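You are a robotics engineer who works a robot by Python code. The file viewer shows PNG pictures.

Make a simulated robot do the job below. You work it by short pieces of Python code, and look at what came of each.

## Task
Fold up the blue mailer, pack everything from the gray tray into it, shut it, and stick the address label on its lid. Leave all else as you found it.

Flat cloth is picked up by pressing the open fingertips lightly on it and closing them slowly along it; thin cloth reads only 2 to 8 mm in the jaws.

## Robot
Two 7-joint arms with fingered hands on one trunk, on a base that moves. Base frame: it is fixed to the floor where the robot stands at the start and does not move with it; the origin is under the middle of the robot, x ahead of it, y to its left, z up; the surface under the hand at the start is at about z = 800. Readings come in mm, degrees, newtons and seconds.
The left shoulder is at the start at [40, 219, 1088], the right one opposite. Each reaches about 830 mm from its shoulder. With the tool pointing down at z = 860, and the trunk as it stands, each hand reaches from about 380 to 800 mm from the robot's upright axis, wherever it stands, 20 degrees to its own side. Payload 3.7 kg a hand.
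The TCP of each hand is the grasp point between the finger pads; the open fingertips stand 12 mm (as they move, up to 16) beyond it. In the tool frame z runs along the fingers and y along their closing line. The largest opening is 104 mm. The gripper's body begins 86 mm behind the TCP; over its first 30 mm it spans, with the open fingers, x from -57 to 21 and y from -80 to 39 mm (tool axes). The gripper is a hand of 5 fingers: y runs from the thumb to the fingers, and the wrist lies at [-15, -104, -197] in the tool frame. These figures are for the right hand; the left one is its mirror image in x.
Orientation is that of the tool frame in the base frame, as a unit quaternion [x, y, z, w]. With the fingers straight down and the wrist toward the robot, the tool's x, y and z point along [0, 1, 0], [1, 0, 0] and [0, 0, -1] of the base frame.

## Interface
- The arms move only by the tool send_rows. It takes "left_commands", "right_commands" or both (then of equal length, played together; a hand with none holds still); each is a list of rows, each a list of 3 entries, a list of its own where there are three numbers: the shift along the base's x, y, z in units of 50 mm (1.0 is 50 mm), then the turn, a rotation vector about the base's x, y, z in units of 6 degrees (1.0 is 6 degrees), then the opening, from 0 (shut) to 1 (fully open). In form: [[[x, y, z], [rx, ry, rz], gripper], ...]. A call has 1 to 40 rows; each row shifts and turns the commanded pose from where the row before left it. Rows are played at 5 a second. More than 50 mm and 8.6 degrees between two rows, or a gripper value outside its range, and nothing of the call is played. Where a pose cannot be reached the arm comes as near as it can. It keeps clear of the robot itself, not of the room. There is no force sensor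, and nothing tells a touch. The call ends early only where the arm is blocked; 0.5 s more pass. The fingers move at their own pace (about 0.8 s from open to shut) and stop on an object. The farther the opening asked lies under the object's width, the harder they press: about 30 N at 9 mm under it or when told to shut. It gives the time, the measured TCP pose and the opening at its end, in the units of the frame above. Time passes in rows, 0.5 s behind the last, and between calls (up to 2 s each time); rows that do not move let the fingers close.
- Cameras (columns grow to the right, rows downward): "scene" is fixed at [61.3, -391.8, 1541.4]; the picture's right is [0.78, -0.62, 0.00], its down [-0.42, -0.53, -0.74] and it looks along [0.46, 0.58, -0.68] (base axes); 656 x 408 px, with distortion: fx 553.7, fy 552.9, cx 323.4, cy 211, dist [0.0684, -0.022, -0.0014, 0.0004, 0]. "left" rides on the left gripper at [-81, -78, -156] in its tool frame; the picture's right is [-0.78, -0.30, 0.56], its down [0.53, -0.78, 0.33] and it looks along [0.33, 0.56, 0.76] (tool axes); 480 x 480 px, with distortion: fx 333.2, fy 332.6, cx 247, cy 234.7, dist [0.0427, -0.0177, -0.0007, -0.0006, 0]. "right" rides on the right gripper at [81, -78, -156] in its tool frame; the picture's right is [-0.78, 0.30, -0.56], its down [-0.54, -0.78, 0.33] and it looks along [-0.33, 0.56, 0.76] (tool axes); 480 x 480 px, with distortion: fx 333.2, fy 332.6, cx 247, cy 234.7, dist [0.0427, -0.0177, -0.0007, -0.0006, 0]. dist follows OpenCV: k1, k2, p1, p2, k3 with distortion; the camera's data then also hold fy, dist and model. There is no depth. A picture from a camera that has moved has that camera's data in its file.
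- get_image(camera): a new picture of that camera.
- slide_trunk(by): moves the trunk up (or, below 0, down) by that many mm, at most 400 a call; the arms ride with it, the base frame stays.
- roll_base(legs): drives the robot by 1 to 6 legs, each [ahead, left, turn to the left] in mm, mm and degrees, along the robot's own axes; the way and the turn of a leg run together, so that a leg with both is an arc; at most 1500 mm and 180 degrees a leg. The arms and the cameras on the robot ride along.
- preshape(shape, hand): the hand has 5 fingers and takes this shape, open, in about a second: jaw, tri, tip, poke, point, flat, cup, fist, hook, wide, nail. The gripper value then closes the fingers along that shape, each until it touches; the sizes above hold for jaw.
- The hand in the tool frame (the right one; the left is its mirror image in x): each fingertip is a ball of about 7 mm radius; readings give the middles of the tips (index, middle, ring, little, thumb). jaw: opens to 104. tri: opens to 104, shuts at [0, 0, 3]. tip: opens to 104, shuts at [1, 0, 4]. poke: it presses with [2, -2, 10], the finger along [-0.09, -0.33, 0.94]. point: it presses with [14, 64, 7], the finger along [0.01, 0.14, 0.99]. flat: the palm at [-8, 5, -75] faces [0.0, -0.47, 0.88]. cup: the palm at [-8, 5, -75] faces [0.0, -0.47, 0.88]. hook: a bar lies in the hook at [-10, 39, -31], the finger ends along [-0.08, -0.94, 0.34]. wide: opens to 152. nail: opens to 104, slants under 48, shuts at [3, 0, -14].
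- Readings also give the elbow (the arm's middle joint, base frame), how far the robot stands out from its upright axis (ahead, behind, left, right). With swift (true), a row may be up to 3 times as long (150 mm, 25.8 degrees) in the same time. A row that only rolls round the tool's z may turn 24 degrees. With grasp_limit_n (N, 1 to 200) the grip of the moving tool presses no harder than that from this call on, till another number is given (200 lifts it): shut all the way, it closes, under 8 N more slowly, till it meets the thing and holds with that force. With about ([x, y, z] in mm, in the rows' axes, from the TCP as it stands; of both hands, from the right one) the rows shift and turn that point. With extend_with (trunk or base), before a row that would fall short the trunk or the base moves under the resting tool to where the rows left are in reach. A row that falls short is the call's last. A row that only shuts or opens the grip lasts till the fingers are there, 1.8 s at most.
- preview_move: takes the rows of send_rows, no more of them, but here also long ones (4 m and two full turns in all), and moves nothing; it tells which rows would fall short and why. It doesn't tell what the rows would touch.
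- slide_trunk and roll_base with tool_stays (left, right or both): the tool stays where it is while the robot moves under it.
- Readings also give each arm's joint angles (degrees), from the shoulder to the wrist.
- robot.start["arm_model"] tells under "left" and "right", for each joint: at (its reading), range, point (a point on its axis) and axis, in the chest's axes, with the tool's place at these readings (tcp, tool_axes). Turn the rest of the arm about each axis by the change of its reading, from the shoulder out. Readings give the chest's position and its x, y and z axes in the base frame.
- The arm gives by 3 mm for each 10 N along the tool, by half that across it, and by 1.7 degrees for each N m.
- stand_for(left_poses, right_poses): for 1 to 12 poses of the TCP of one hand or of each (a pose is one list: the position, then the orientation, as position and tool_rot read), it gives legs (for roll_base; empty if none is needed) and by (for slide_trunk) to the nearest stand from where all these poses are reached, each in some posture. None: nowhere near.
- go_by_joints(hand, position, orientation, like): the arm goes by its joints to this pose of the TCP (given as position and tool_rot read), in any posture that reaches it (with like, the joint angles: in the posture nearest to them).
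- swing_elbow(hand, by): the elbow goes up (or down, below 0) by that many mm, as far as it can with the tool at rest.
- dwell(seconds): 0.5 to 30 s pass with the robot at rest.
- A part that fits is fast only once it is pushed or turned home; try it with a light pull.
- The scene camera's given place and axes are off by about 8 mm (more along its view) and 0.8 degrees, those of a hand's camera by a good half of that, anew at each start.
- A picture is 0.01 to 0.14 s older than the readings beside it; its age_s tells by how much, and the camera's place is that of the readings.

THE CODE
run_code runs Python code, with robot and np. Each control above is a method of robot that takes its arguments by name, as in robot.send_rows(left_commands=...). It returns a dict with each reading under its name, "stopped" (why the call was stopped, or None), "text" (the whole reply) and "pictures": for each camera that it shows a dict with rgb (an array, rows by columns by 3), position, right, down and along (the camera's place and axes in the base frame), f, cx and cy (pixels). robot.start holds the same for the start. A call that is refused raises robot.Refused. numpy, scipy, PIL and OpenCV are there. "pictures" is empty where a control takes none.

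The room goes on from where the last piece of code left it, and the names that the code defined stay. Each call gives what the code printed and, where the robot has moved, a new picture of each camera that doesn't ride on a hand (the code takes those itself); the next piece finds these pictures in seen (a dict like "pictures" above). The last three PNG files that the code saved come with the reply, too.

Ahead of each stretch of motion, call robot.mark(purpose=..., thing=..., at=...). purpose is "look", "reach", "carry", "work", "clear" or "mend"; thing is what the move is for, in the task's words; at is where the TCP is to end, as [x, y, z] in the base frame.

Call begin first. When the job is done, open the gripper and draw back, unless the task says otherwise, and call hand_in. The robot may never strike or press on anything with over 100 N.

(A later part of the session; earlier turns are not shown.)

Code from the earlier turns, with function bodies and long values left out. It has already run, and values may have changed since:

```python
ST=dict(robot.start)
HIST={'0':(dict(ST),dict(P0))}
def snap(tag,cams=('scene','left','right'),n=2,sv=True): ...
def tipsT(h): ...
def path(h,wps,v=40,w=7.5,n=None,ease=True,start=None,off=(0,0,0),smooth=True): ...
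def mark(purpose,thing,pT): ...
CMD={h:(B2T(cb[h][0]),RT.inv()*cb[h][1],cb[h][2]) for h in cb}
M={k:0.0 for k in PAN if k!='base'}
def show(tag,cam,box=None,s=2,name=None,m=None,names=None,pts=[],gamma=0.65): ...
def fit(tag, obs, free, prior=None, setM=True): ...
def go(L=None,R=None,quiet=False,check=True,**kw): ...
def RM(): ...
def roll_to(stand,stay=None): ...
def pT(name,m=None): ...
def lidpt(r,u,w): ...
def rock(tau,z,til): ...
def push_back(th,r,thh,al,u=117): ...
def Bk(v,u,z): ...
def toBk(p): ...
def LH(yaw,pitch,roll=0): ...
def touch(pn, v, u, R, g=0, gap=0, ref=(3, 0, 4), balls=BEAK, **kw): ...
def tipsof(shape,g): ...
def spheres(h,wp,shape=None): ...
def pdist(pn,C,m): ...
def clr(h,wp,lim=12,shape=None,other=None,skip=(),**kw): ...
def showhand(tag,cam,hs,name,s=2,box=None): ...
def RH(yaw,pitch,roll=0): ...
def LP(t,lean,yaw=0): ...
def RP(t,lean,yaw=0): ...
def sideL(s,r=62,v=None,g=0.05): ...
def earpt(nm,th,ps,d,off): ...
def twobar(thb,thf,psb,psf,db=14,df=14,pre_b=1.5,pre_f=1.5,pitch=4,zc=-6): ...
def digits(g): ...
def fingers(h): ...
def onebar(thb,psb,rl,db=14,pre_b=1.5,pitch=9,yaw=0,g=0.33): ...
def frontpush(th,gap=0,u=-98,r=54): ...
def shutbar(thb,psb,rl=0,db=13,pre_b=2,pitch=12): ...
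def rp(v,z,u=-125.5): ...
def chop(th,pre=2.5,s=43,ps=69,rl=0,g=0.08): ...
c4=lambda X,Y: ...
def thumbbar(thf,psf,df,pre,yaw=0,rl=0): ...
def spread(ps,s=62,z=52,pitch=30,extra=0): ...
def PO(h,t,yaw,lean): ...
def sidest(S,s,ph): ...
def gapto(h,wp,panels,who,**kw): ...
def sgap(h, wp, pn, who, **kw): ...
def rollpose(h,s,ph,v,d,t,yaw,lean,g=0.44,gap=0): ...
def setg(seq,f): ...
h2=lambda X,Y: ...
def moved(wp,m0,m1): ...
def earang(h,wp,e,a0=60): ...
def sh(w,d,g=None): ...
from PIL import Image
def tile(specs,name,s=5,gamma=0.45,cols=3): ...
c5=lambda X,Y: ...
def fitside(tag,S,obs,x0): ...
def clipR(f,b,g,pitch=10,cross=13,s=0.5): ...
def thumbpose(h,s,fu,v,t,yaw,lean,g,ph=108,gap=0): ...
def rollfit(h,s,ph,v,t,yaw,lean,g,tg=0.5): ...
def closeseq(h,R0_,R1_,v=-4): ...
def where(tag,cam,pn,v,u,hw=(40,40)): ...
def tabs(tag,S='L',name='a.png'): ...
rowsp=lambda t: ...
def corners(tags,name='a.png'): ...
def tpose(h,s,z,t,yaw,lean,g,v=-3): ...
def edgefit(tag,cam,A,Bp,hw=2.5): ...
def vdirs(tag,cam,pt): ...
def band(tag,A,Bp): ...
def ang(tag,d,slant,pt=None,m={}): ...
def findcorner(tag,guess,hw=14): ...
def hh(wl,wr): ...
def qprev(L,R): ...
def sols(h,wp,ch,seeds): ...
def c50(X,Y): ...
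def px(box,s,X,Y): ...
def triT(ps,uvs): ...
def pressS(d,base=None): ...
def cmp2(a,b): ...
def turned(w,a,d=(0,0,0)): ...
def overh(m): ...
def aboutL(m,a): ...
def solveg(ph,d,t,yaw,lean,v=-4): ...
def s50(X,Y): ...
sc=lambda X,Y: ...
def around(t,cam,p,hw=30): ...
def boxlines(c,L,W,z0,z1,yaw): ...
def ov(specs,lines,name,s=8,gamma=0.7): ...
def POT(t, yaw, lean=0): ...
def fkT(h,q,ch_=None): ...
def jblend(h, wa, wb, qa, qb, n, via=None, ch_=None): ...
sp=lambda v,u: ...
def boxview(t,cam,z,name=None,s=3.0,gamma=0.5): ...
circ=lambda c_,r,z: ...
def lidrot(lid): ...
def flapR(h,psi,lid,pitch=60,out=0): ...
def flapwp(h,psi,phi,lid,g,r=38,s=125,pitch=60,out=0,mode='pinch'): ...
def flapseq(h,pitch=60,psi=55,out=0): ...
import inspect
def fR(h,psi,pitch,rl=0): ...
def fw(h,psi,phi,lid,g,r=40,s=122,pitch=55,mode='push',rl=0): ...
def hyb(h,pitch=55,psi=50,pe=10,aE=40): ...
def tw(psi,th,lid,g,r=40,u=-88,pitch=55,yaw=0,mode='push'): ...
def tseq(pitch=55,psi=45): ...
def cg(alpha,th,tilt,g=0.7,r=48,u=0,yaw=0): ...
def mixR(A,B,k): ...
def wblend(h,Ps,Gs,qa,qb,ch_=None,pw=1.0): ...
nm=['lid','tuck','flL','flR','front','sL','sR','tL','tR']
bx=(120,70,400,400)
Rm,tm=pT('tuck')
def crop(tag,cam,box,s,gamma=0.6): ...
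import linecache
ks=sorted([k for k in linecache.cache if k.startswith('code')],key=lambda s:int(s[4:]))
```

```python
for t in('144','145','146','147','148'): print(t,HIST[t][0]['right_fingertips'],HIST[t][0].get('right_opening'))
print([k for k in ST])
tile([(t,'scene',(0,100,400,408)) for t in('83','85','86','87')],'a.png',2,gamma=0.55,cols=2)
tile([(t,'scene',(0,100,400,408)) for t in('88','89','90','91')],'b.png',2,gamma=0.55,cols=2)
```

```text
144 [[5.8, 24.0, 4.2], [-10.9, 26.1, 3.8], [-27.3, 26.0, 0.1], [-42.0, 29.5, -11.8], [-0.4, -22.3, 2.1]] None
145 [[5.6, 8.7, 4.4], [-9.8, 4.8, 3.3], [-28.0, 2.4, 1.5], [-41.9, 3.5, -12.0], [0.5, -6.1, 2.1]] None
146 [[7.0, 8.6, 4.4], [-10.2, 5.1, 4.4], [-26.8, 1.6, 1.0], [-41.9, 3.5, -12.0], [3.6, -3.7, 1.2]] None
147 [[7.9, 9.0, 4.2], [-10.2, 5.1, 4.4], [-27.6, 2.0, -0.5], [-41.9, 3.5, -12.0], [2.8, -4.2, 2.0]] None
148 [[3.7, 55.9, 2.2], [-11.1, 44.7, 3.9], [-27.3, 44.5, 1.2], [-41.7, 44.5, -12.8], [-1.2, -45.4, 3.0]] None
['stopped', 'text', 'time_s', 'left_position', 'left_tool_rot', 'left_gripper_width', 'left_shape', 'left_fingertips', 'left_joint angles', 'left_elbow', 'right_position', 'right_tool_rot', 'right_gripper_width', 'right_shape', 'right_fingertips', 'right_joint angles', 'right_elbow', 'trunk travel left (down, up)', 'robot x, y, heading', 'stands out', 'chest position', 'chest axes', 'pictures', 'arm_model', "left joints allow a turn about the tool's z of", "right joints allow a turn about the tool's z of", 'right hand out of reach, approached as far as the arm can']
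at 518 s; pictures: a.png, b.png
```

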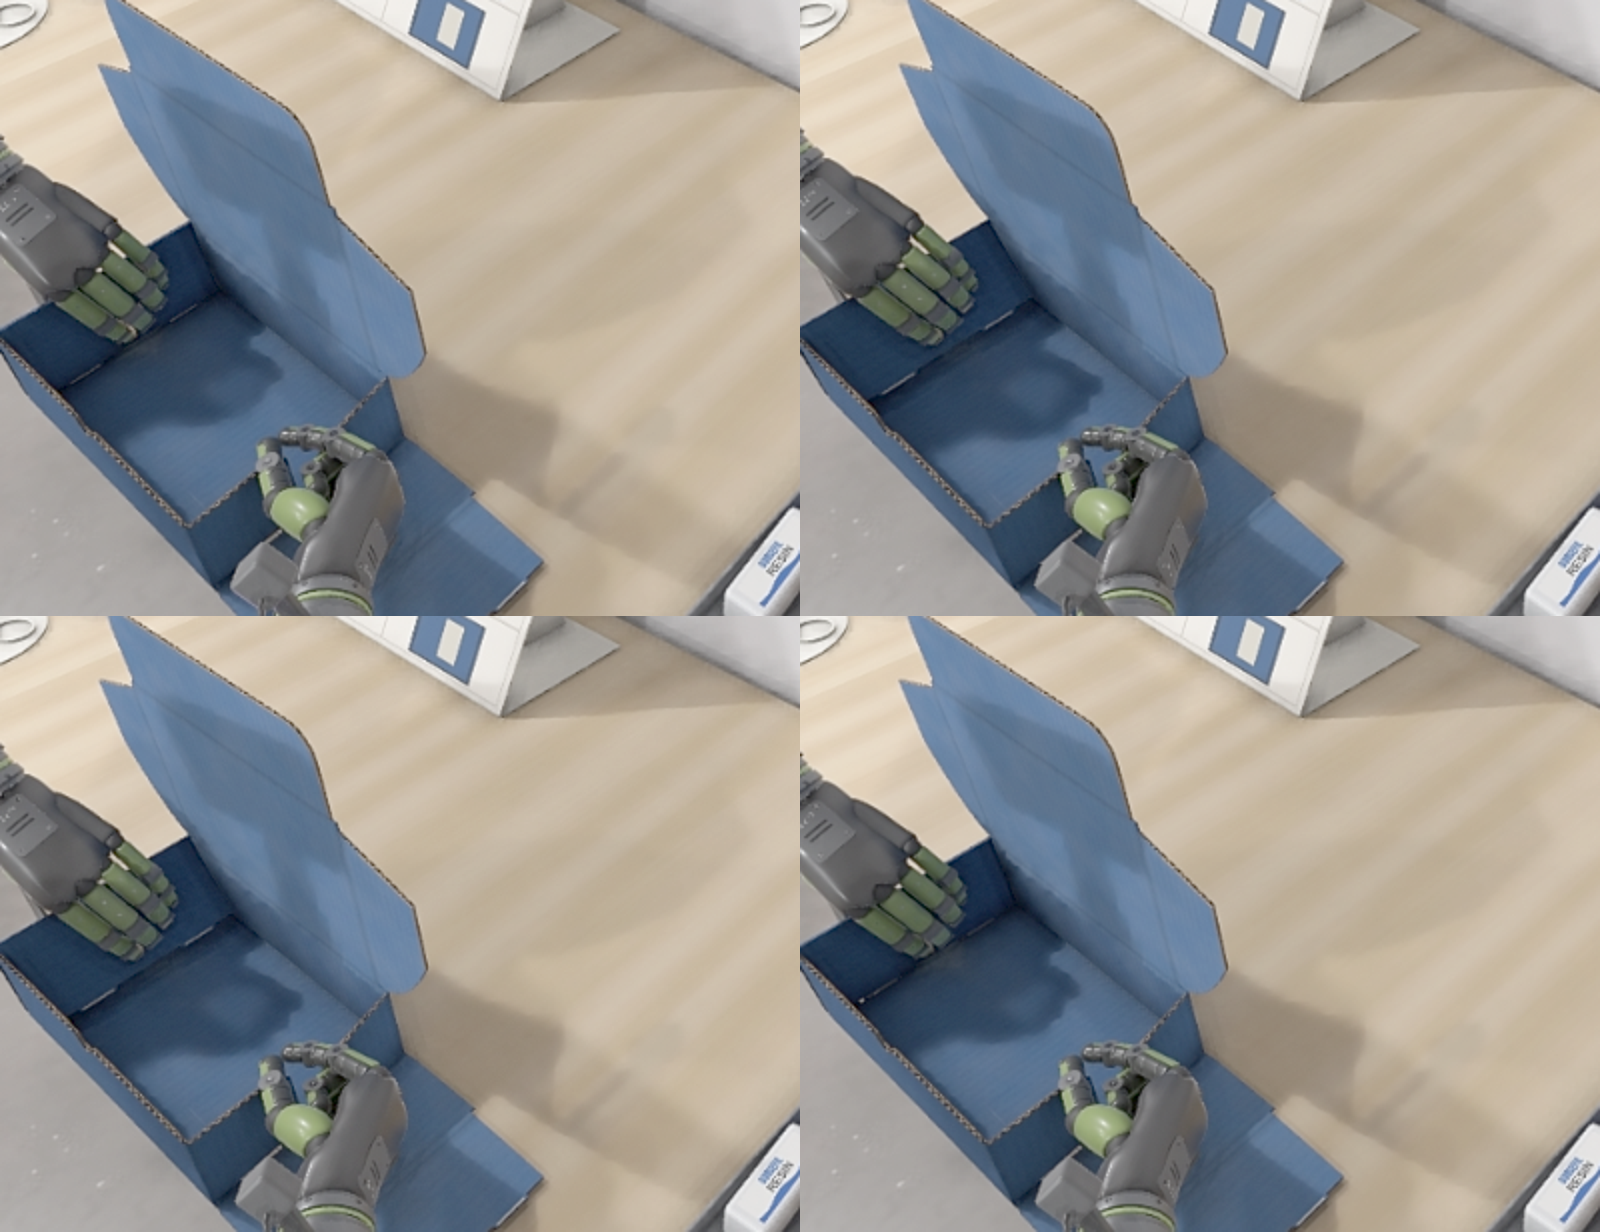

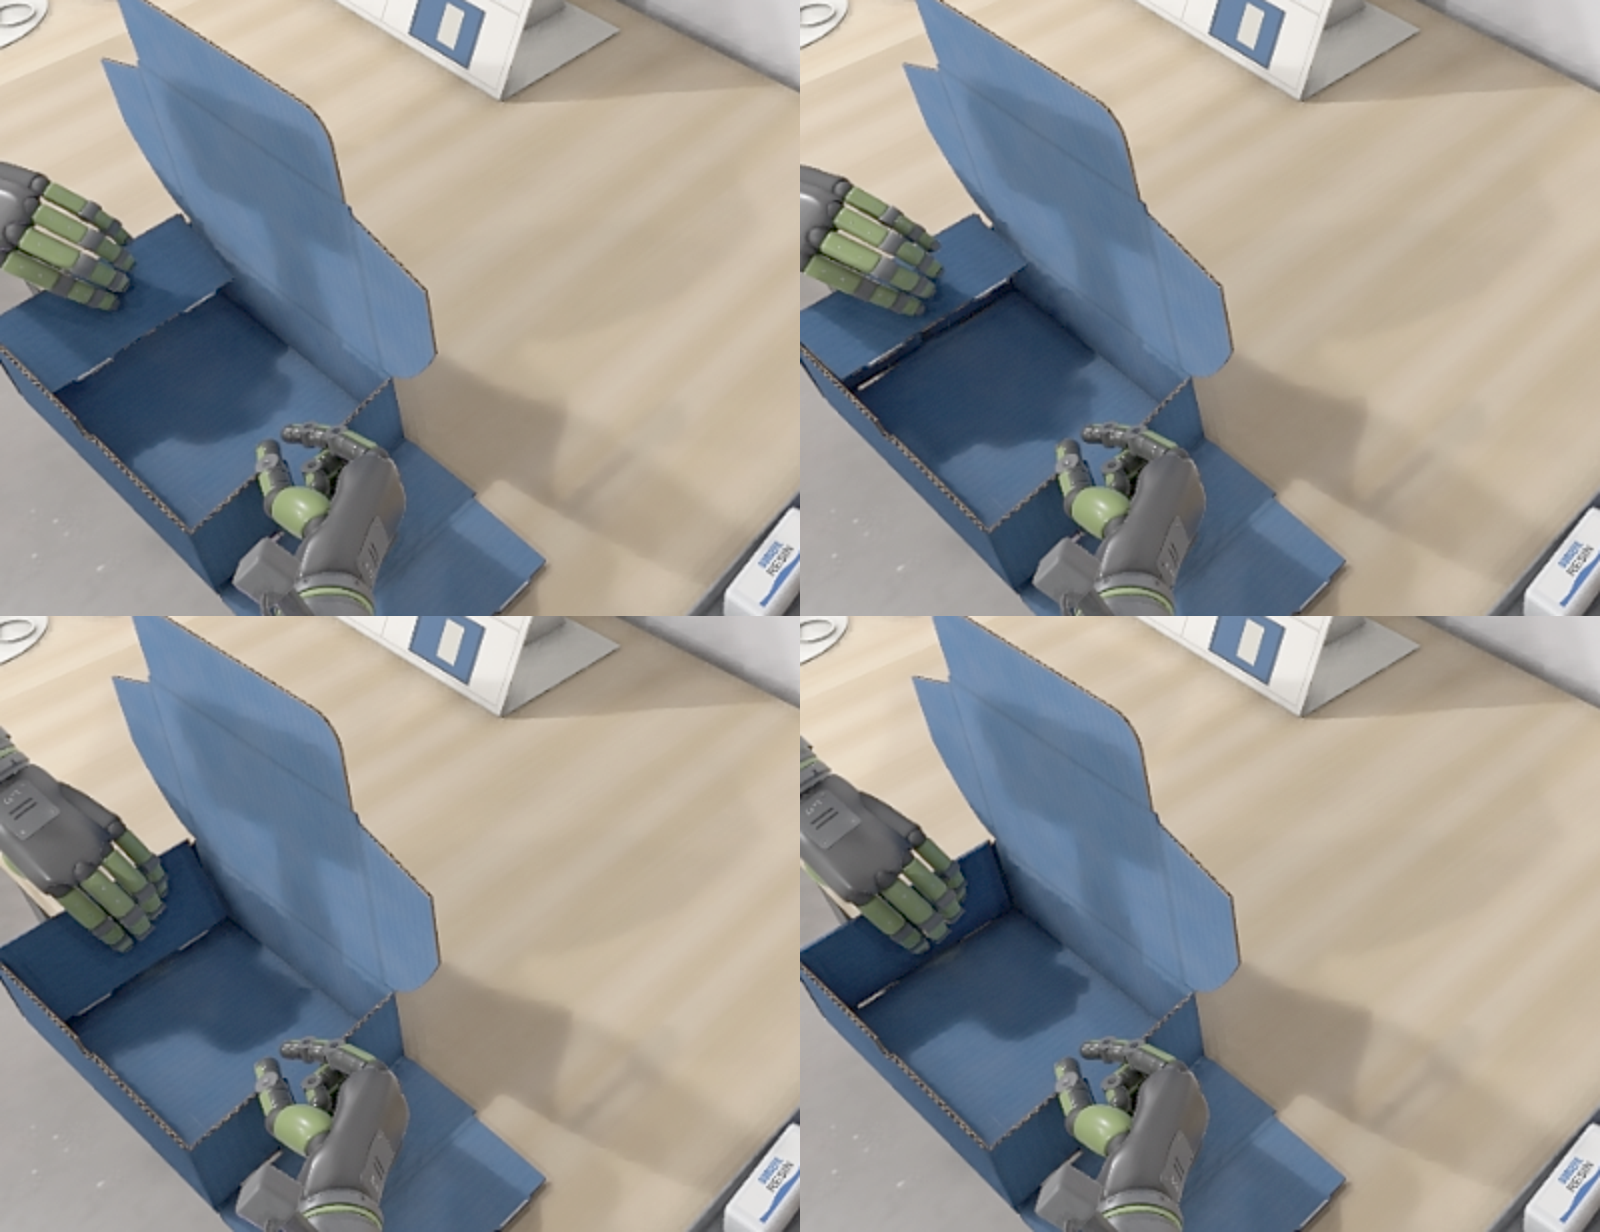

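```python
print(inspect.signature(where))
T_=[]
for t,c,pn,v,u in[('124','scene','iL',-45,295),('130','scene','iL',-45,295),('144','scene','iL',-45,295),('147','scene','iL',-45,295),('143','left','iR',-45,-295),('141','left','iR',-45,-295),('142','right','iL',-45,295),('143','right','iL',-45,295)]:
    try: T_.append(where(t,c,pn,v,u,(22,22)))
    except Exception as e: print(t,e)
print(T_)
tile(T_,'a.png',8,gamma=0.33,cols=4)
tile([('142','right',(0,405,50,465)),('143','right',(0,405,50,465)),('142','right',(190,100,240,160)),('143','right',(145,165,195,225))],'b.png',8,gamma=0.45,cols=4)
tile([('144','scene',(130,245,170,285)),('144','scene',(235,345,275,385)),('144','scene',(210,195,250,235)),('144','scene',(320,272,360,312))],'c.png',10,gamma=0.45,cols=4)
```

```text
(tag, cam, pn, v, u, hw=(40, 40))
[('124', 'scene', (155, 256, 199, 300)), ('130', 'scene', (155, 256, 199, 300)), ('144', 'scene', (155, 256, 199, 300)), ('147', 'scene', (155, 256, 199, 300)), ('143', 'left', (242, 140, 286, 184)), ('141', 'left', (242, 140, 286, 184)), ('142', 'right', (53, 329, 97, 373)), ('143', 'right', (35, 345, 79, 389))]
at 518 s; pictures: a.png, b.png, c.png
```

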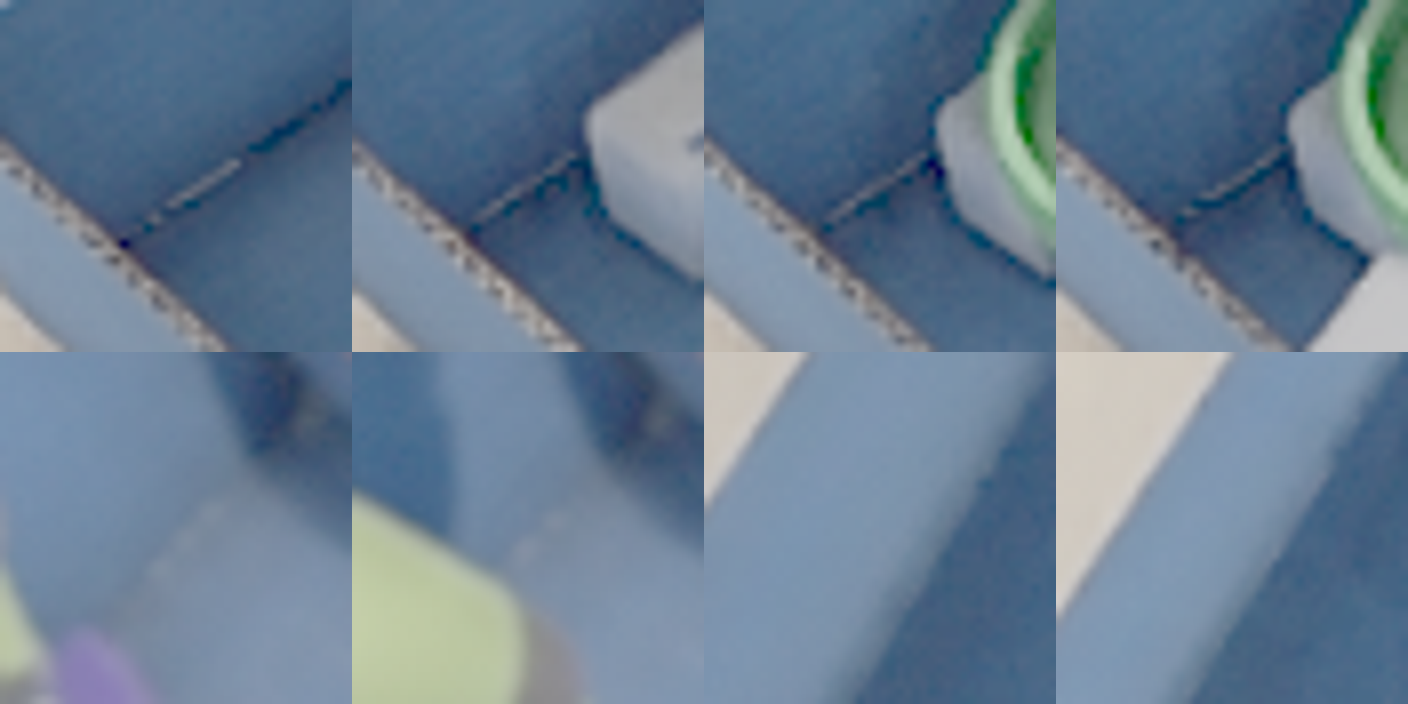

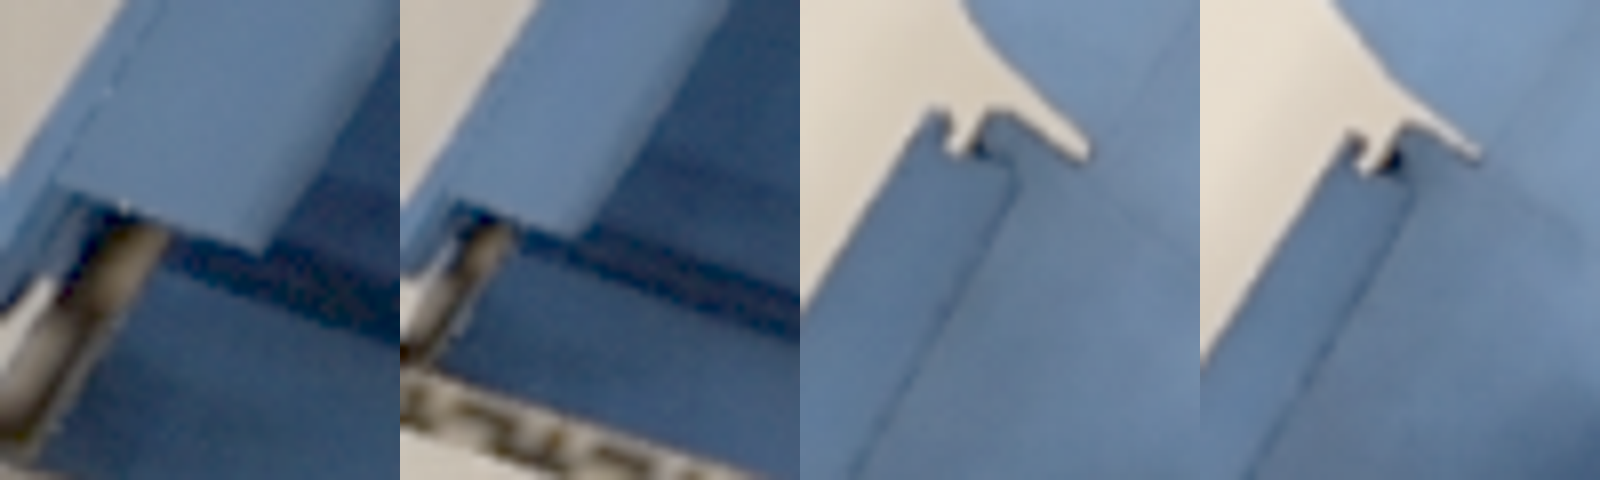

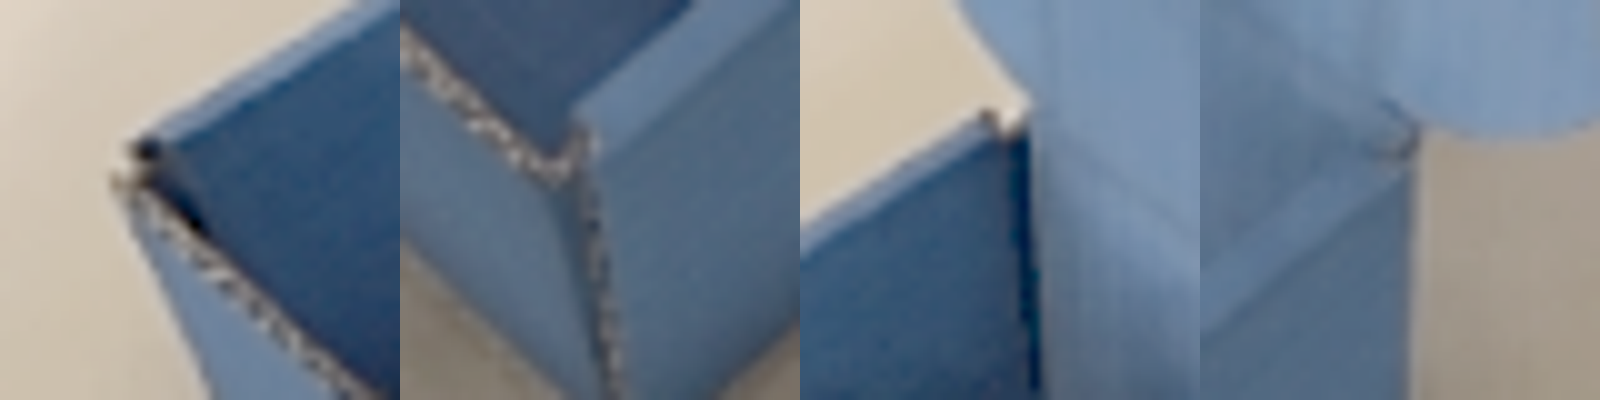

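```python
b2=(125,180,375,408)
q_=lambda X,Y: px(b2,3.2,X-800,Y)
obs=[('scene','front',-85.5,129.5,q_(886,360)),('scene','sR',86.5,-132.5,q_(1480,456)),('scene','sR',86.5,-210,q_(1483,362)),('scene','flR',301.5,-190,px(bx,3,718,568)),('scene','flR',238.5,-190,px(bx,3,727,651)),('scene','flL',301.5,190,px(bx,3,199,195)),('scene','tuck',402,107,px(bx,3,184,160)),('scene','front',-163.5,129.5,q_(848,262)),
('right','lid',331,120.5,h2(10,372)),('right','lid',331,-120.5,h2(636,548)),('right','lid',163.5,120.5,h2(87,665)),('left','lid',331,120.5,px((200,150),3,712,570))]
M.update(lid=18,tuck=25,back=90)
fit('148',obs,['dv','du','yaw','back','lid','tuck','front'])
show('148','scene',bx,3,'a.png',names=nm)
show('148','left',(200,150,480,480),3,'b.png',names=nm)
show('148','right',None,2,'c.png',names=nm);
Rm,tm=pT('tuck'); print([np.round(Rm.T@(p-tm),1) for p in tipsT('right')])
```

```text
{'dv': -39.0, 'du': -90.2, 'yaw': -4.8, 'back': 89.4, 'lid': 9.4, 'tuck': 28.7, 'front': 86.7} res [1.7 2.1 2.7 0.8 1.4 1.6 1.3 0.6 2.5 0.6 4.3 1.6]
Traceback (most recent call last):
  File "code296", line 7, in <module>
    show('148','scene',bx,3,'a.png',names=nm)
    ~~~~^^^^^^^^^^^^^^^^^^^^^^^^^^^^^^^^^^^^^
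  File "code26", line 39, in show
    return overlay(p,pts,box,s,name or cam+'.png',gamma=gamma,lines=mlines(m,names))
  File "code33", line 4, in overlay
    im=crop(p,*box,s,name,gamma); im=np.ascontiguousarray(im)
TypeError: crop() takes from 4 to 5 positional arguments but 8 were given
at 518 s; pictures: none, as the robot has not moved
```

```python
crop2=crop
import re
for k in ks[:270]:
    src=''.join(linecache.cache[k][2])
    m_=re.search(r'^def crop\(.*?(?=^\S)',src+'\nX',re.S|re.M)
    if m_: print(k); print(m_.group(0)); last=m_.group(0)
exec(last)
show('148','scene',bx,3,'a.png',names=nm)
show('148','left',(200,150,480,480),3,'b.png',names=nm)
show('148','right',None,2,'c.png',names=nm);
Rm,tm=pT('tuck'); print([np.round(Rm.T@(p-tm),1) for p in tipsT('right')])
```

```text
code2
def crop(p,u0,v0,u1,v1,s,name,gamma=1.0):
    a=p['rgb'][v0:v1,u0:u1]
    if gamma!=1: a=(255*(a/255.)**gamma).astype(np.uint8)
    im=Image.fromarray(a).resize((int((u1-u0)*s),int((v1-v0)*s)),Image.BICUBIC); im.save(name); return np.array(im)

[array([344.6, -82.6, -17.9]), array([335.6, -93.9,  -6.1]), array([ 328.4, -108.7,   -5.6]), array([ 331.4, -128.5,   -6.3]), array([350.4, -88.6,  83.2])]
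at 518 s; pictures: a.png, b.png, c.png
```

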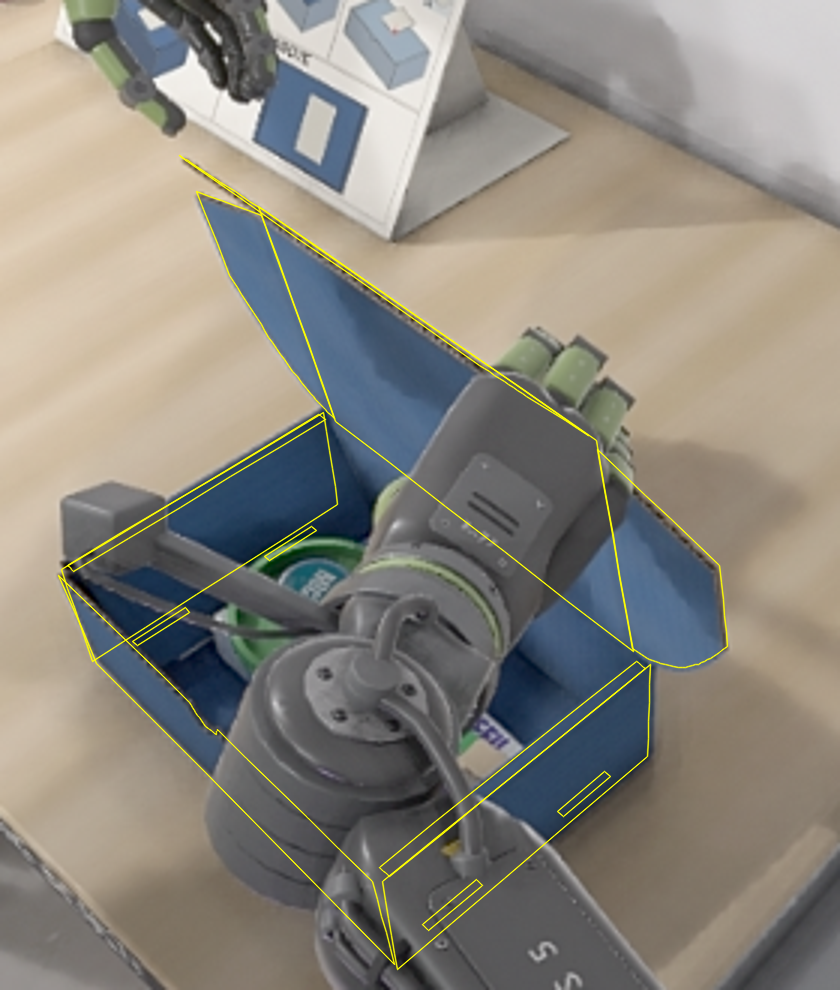

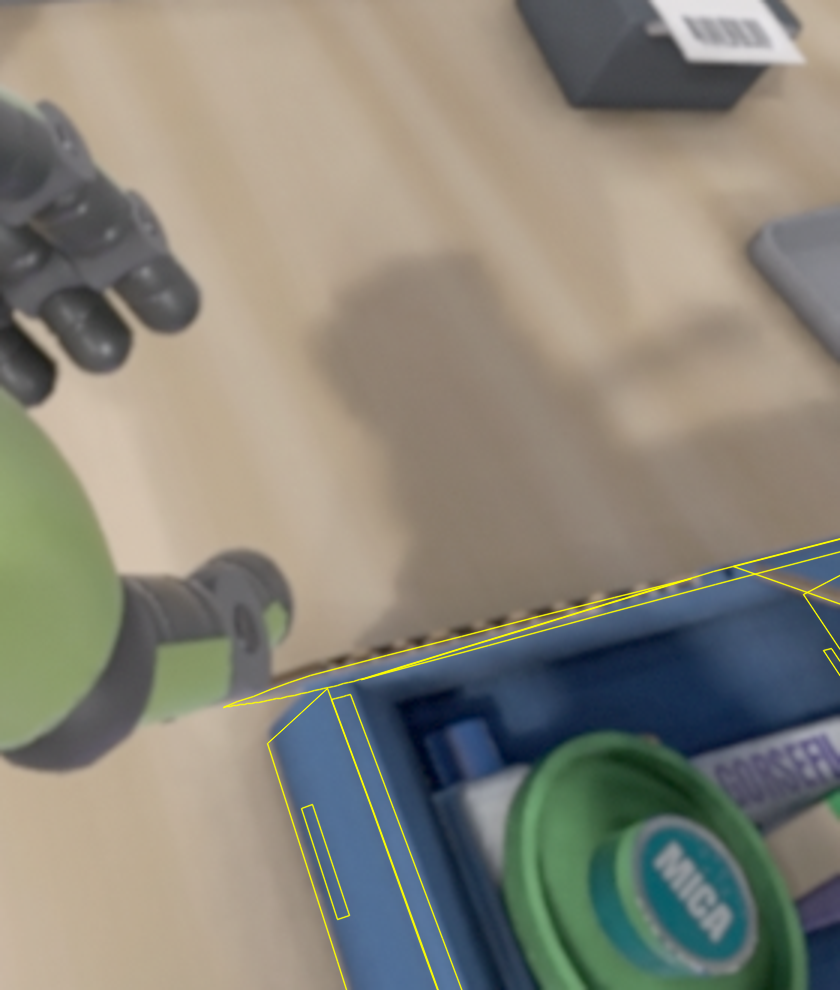

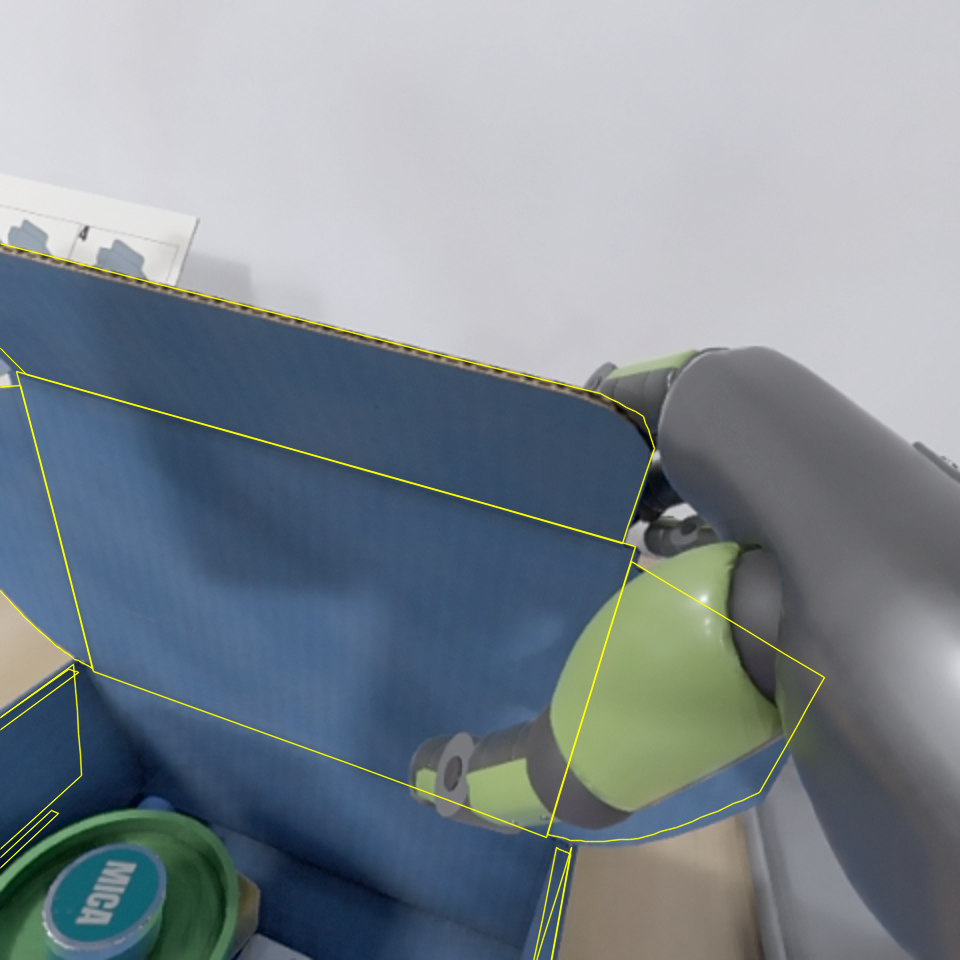

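```python
M['back']=87.5
wq=tw(46,28.7,5.5,0.3,r=36,mode='pinch')[0]
print(np.round(toBk(CMD['right'][0]),1),np.round(toBk(wq[0]),1))
Rr=path('right',[sh(wq,(0,0,1.5))],v=16,w=5)
print([clr('right',w,6,lid=5.5) for w in Rr[-3:]])
mark('mend','mailer lid (tuck flap)',wq[0])
go(None,Rr)
snap('149',sv=False)
M.update(lid=5.5)
show('149','scene',bx,3,'a.png',names=nm)
show('149','left',(200,150,480,480),3,'b.png',names=nm)
show('149','right',None,2,'c.png',names=nm);
```

```text
[ 20.4 -88.4 238.7] [ 61.2 -88.  276.8]
['tuck:idx3 2', '', '']
t 519.9 stopped None base [-184.6, -15.0, 11.6] chest z 1087.9
left T [ 82.7 114.3 251. ] dev [0.3 3.8 1.1] rot [-0.2  0.4 -0.1] w 42.4 q [127, 43, -144, 64, -4, 45, 173]
    idx [110.2 104.8 252.5] mid [112.2 118.3 239.8] thumb [ 54.  114.3 249.2] tool [-6.7, 28.1, 4.3] [0.1, -28.6, 2.7]
right T [  14.9 -182.1  276.9] dev [ 0.2  0.9 -1.4] rot [-0.3  0.2  0.3] w 33.5 q [83, 44, -77, 121, 8, -54, 101]
    idx [  29.5 -176.3  292.3] mid [  39.6 -191.4  289.6] thumb [   3.5 -180.5  262.1] tool [6.0, 20.9, 3.5] [-0.5, -18.6, 2.1]
at 520 s; pictures: scene, a.png, b.png, c.png
```

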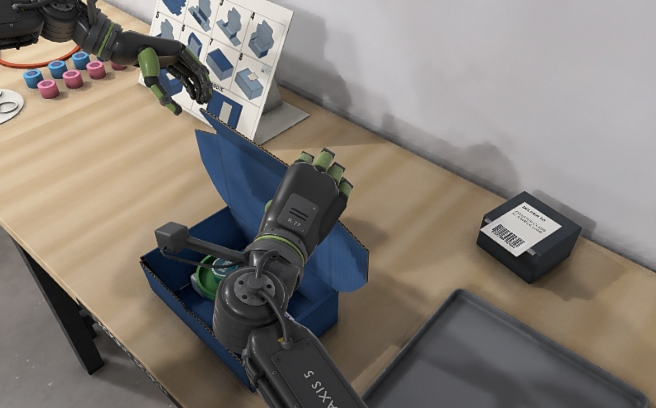

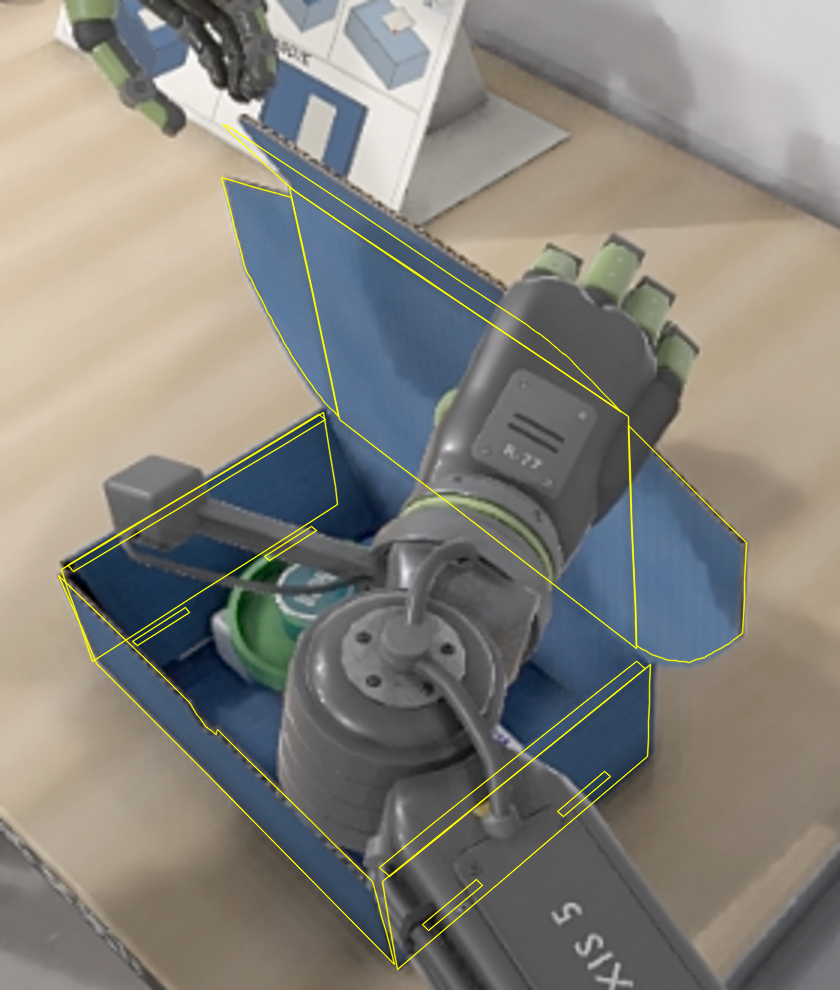

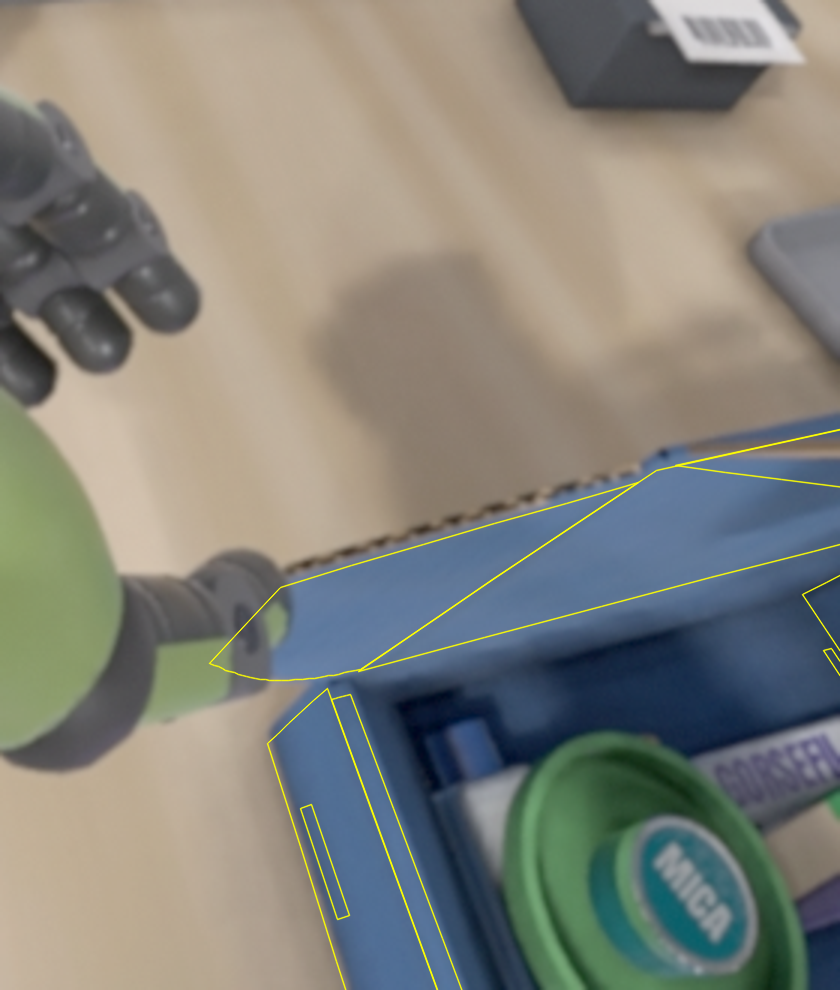

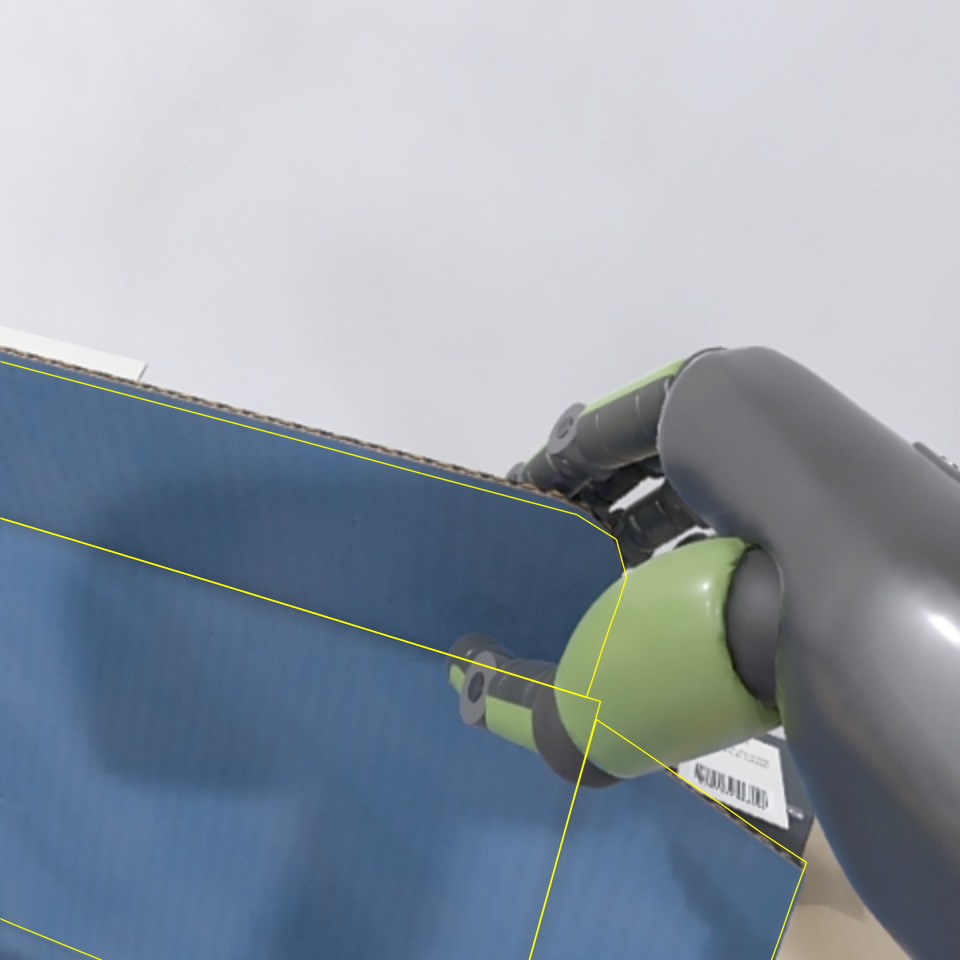

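```python
obs=[('scene','flR',301.5,-190,px(bx,3,746,543)),('scene','flL',301.5,190,px(bx,3,223,178)),('scene','tuck',402,107,px(bx,3,241,117)),('right','flR',301.5,-190,h2(808,864))]
fit('149',obs,['lid','tuck'])
A=[tw(ps,a,l,0,r=35,mode='pinch') for ps,a,l in((47,23,5.3),(47,23,5.3),(54,30,5.8),(61.5,38,6.2),(69,46,6.5),(76.5,54,6.5),(83,62,6.5),(89,70,6.5))]
for w,st in A: print(np.round(toBk(w[0]),1),clr('right',w,30,**st))
Rr=[sh(w,[0,0,dz]) for (w,_),dz in zip(A,(2,2,1,0,-0.5,-1,-1,-1))]
B=[tw(ps,a,6.5,0,r=35,mode='pinch') for ps,a in((92,80),(93,90),(93,100),(93,108))]
for w,st in B: print(np.round(toBk(w[0]),1),clr('right',w,40,**st))
print(qprev(None,Rr+[w for w,_ in B]))
mark('work','mailer lid (tuck flap)',Rr[-1][0])
go(None,Rr,grasp_limit_n=25)
snap('150',sv=False)
M.update(lid=6.5,tuck=70)
show('150','scene',bx,3,'a.png',names=nm)
show('150','left',(200,150,480,480),3,'b.png',names=nm)
show('150','right',None,2,'c.png',names=nm);
```

```text
{'lid': 5.4, 'tuck': 22.3} res [0.3 0.7 2.2 1. ]
[ 65.5 -88.  277.7] lid:ring6 20, tuck:idx6 -2, flR:ring6 27
[ 65.5 -88.  277.7] lid:ring6 20, tuck:idx6 -2, flR:ring6 27
[ 60.  -88.  275.4] lid:ring6 20, tuck:idx6 -2, flR:ring6 27
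[ 54.8 -88.  272.2] lid:ring6 19, tuck:idx6 -1, flR:ring6 27
[ 50.4 -88.  268.5] lid:ring6 19, tuck:idx6 -1, flR:ring6 26
[ 47.5 -88.  264.6] lid:ring6 19, tuck:idx6 -1, flR:ring6 26
[ 45.2 -88.  260.3] lid:ring6 18, tuck:idx6 -1, flR:ring6 25
[ 43.6 -88.  255.7] lid:ring6 17, tuck:idx6 -1, flR:ring6 24
[ 42.4 -88.  249.7] lid:ring6 15, tuck:idx6 -1, flR:ring6 21
[ 42.3 -88.  243.6] lid:ring6 13, tuck:mid6 -1, flR:ring6 18
[ 43.3 -88.  237.6] lid:ring6 11, tuck:ring6 -3, flR:ring6 15
[ 44.8 -88.  232.9] lid:ring6 10, tuck:ring6 -5, flR:lit6 12
ok
t 522.0 stopped None base [-184.6, -15.0, 11.6] chest z 1088.8
left T [ 82.3 114.7 251.1] dev [-0.1  4.2  1.2] rot [-0.2  0.4 -0.1] w 42.4 q [127, 43, -144, 64, -4, 45, 172]
    idx [109.8 105.2 252.6] mid [111.8 118.7 239.9] thumb [ 53.6 114.7 249.3] tool [-6.7, 28.1, 4.3] [0.1, -28.6, 2.7]
right T [  -4.1 -181.5  254.8] dev [-1.2  0.   0.1] rot [-0.4  0.1 -0.4] w 3.3 q [56, 41, -76, 113, -75, -49, 126]
    idx [  -4.  -176.5  266.7] mid [   6.3 -189.9  262.5] thumb [  -3.7 -180.3  253. ] tool [4.4, 11.9, 2.4] [0.9, -1.8, 1.0]
at 522 s; pictures: scene, a.png, b.png, c.png
```

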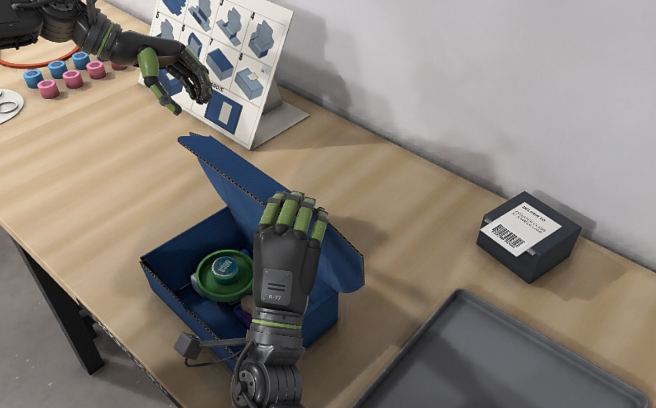

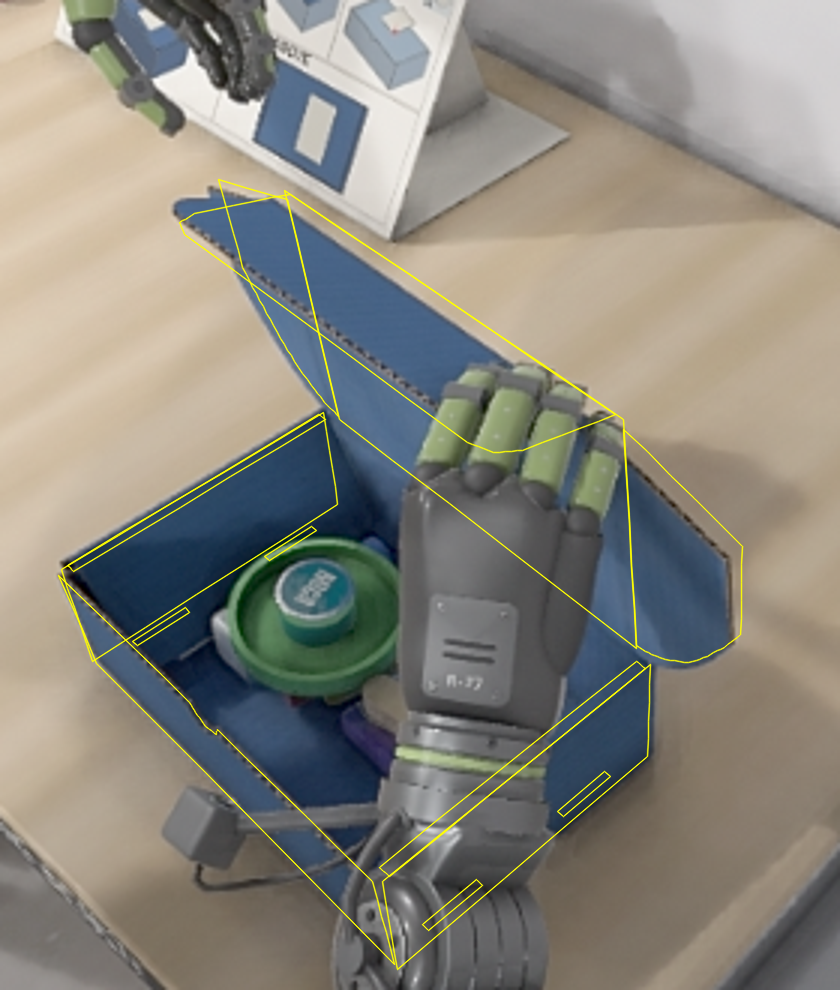

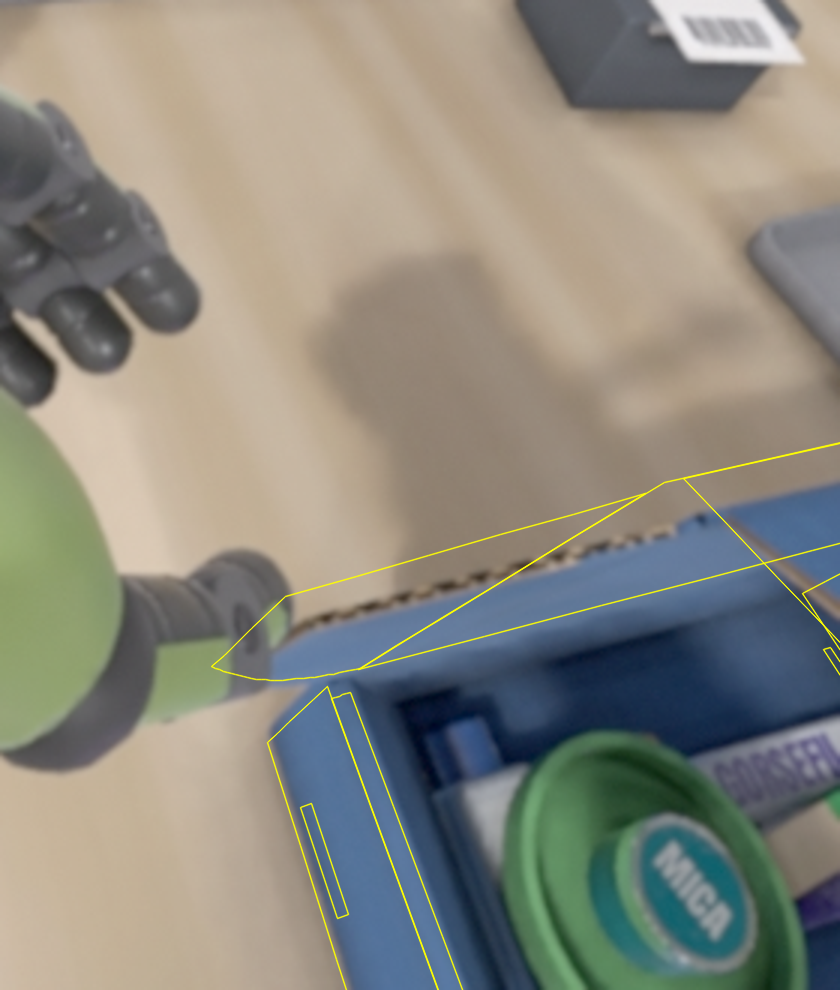

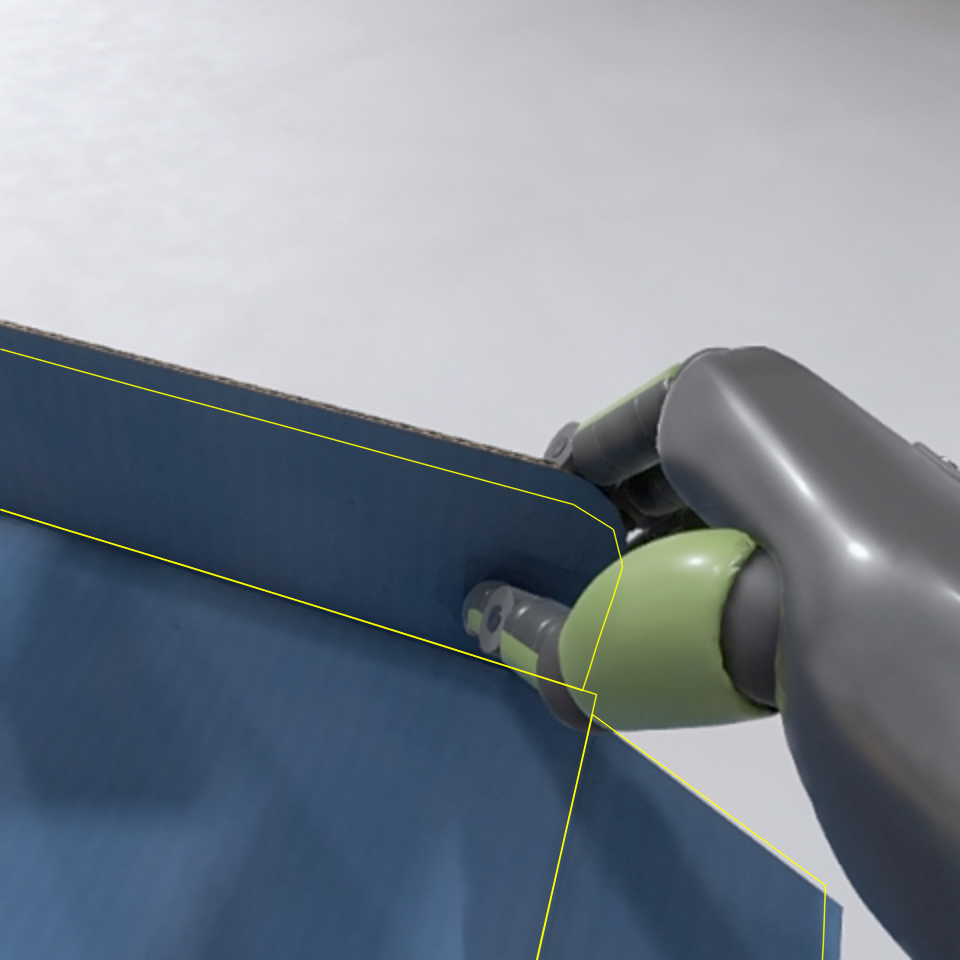

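```python
obs=[('scene','flR',301.5,-190,px(bx,3,731,559)),('scene','flL',301.5,190,px(bx,3,208,186)),('scene','tuck',400,111,px(bx,3,173,208)),('right','flR',301.5,-190,h2(843,908)),('right','tuck',404.5,-97,h2(556,466))]
fit('150',obs,['lid','tuck'])
Rm,tm=pT('tuck'); print([np.round(Rm.T@(p-tm),1) for p in tipsT('right')])
B=[tw(ps,a,l,0,r=34,mode='pinch') for ps,a,l in((92,72,8),(94,82,7),(95,91,6.5),(95,99,6.5))]
Rr=[sh(w,[0,0,dz]) for (w,_),dz in zip(B,(-5,-7,-8,-8.5))]
for w,(_,st) in zip(Rr,B): print(np.round(toBk(w[0]),1),clr('right',w,30,**st))
print(qprev(None,Rr))
```

```text
{'lid': 9.4, 'tuck': 60.7} res [ 1.1  0.6  4.1 11.4  7.1]
[array([363.7, -83. ,  -8.7]), array([351.6, -95.5,  -9.2]), array([ 346.7, -110.7,   -9.8]), array([ 348.6, -130.6,  -10.7]), array([358. , -86.8,   3.7])]
[ 39.7 -88.  248. ] lid:ring6 13, tuck:idx6 -6, flR:ring6 20
[ 41.8 -88.  241. ] lid:ring6 12, tuck:idx6 -7, flR:ring6 17
[ 43.3 -88.  235.1] lid:ring6 11, tuck:idx6 -7, flR:ring6 15
[ 44.1 -88.  229.9] lid:ring6 11, tuck:idx6 -7, flR:lit6 13
ok
at 522 s; pictures: scene
```

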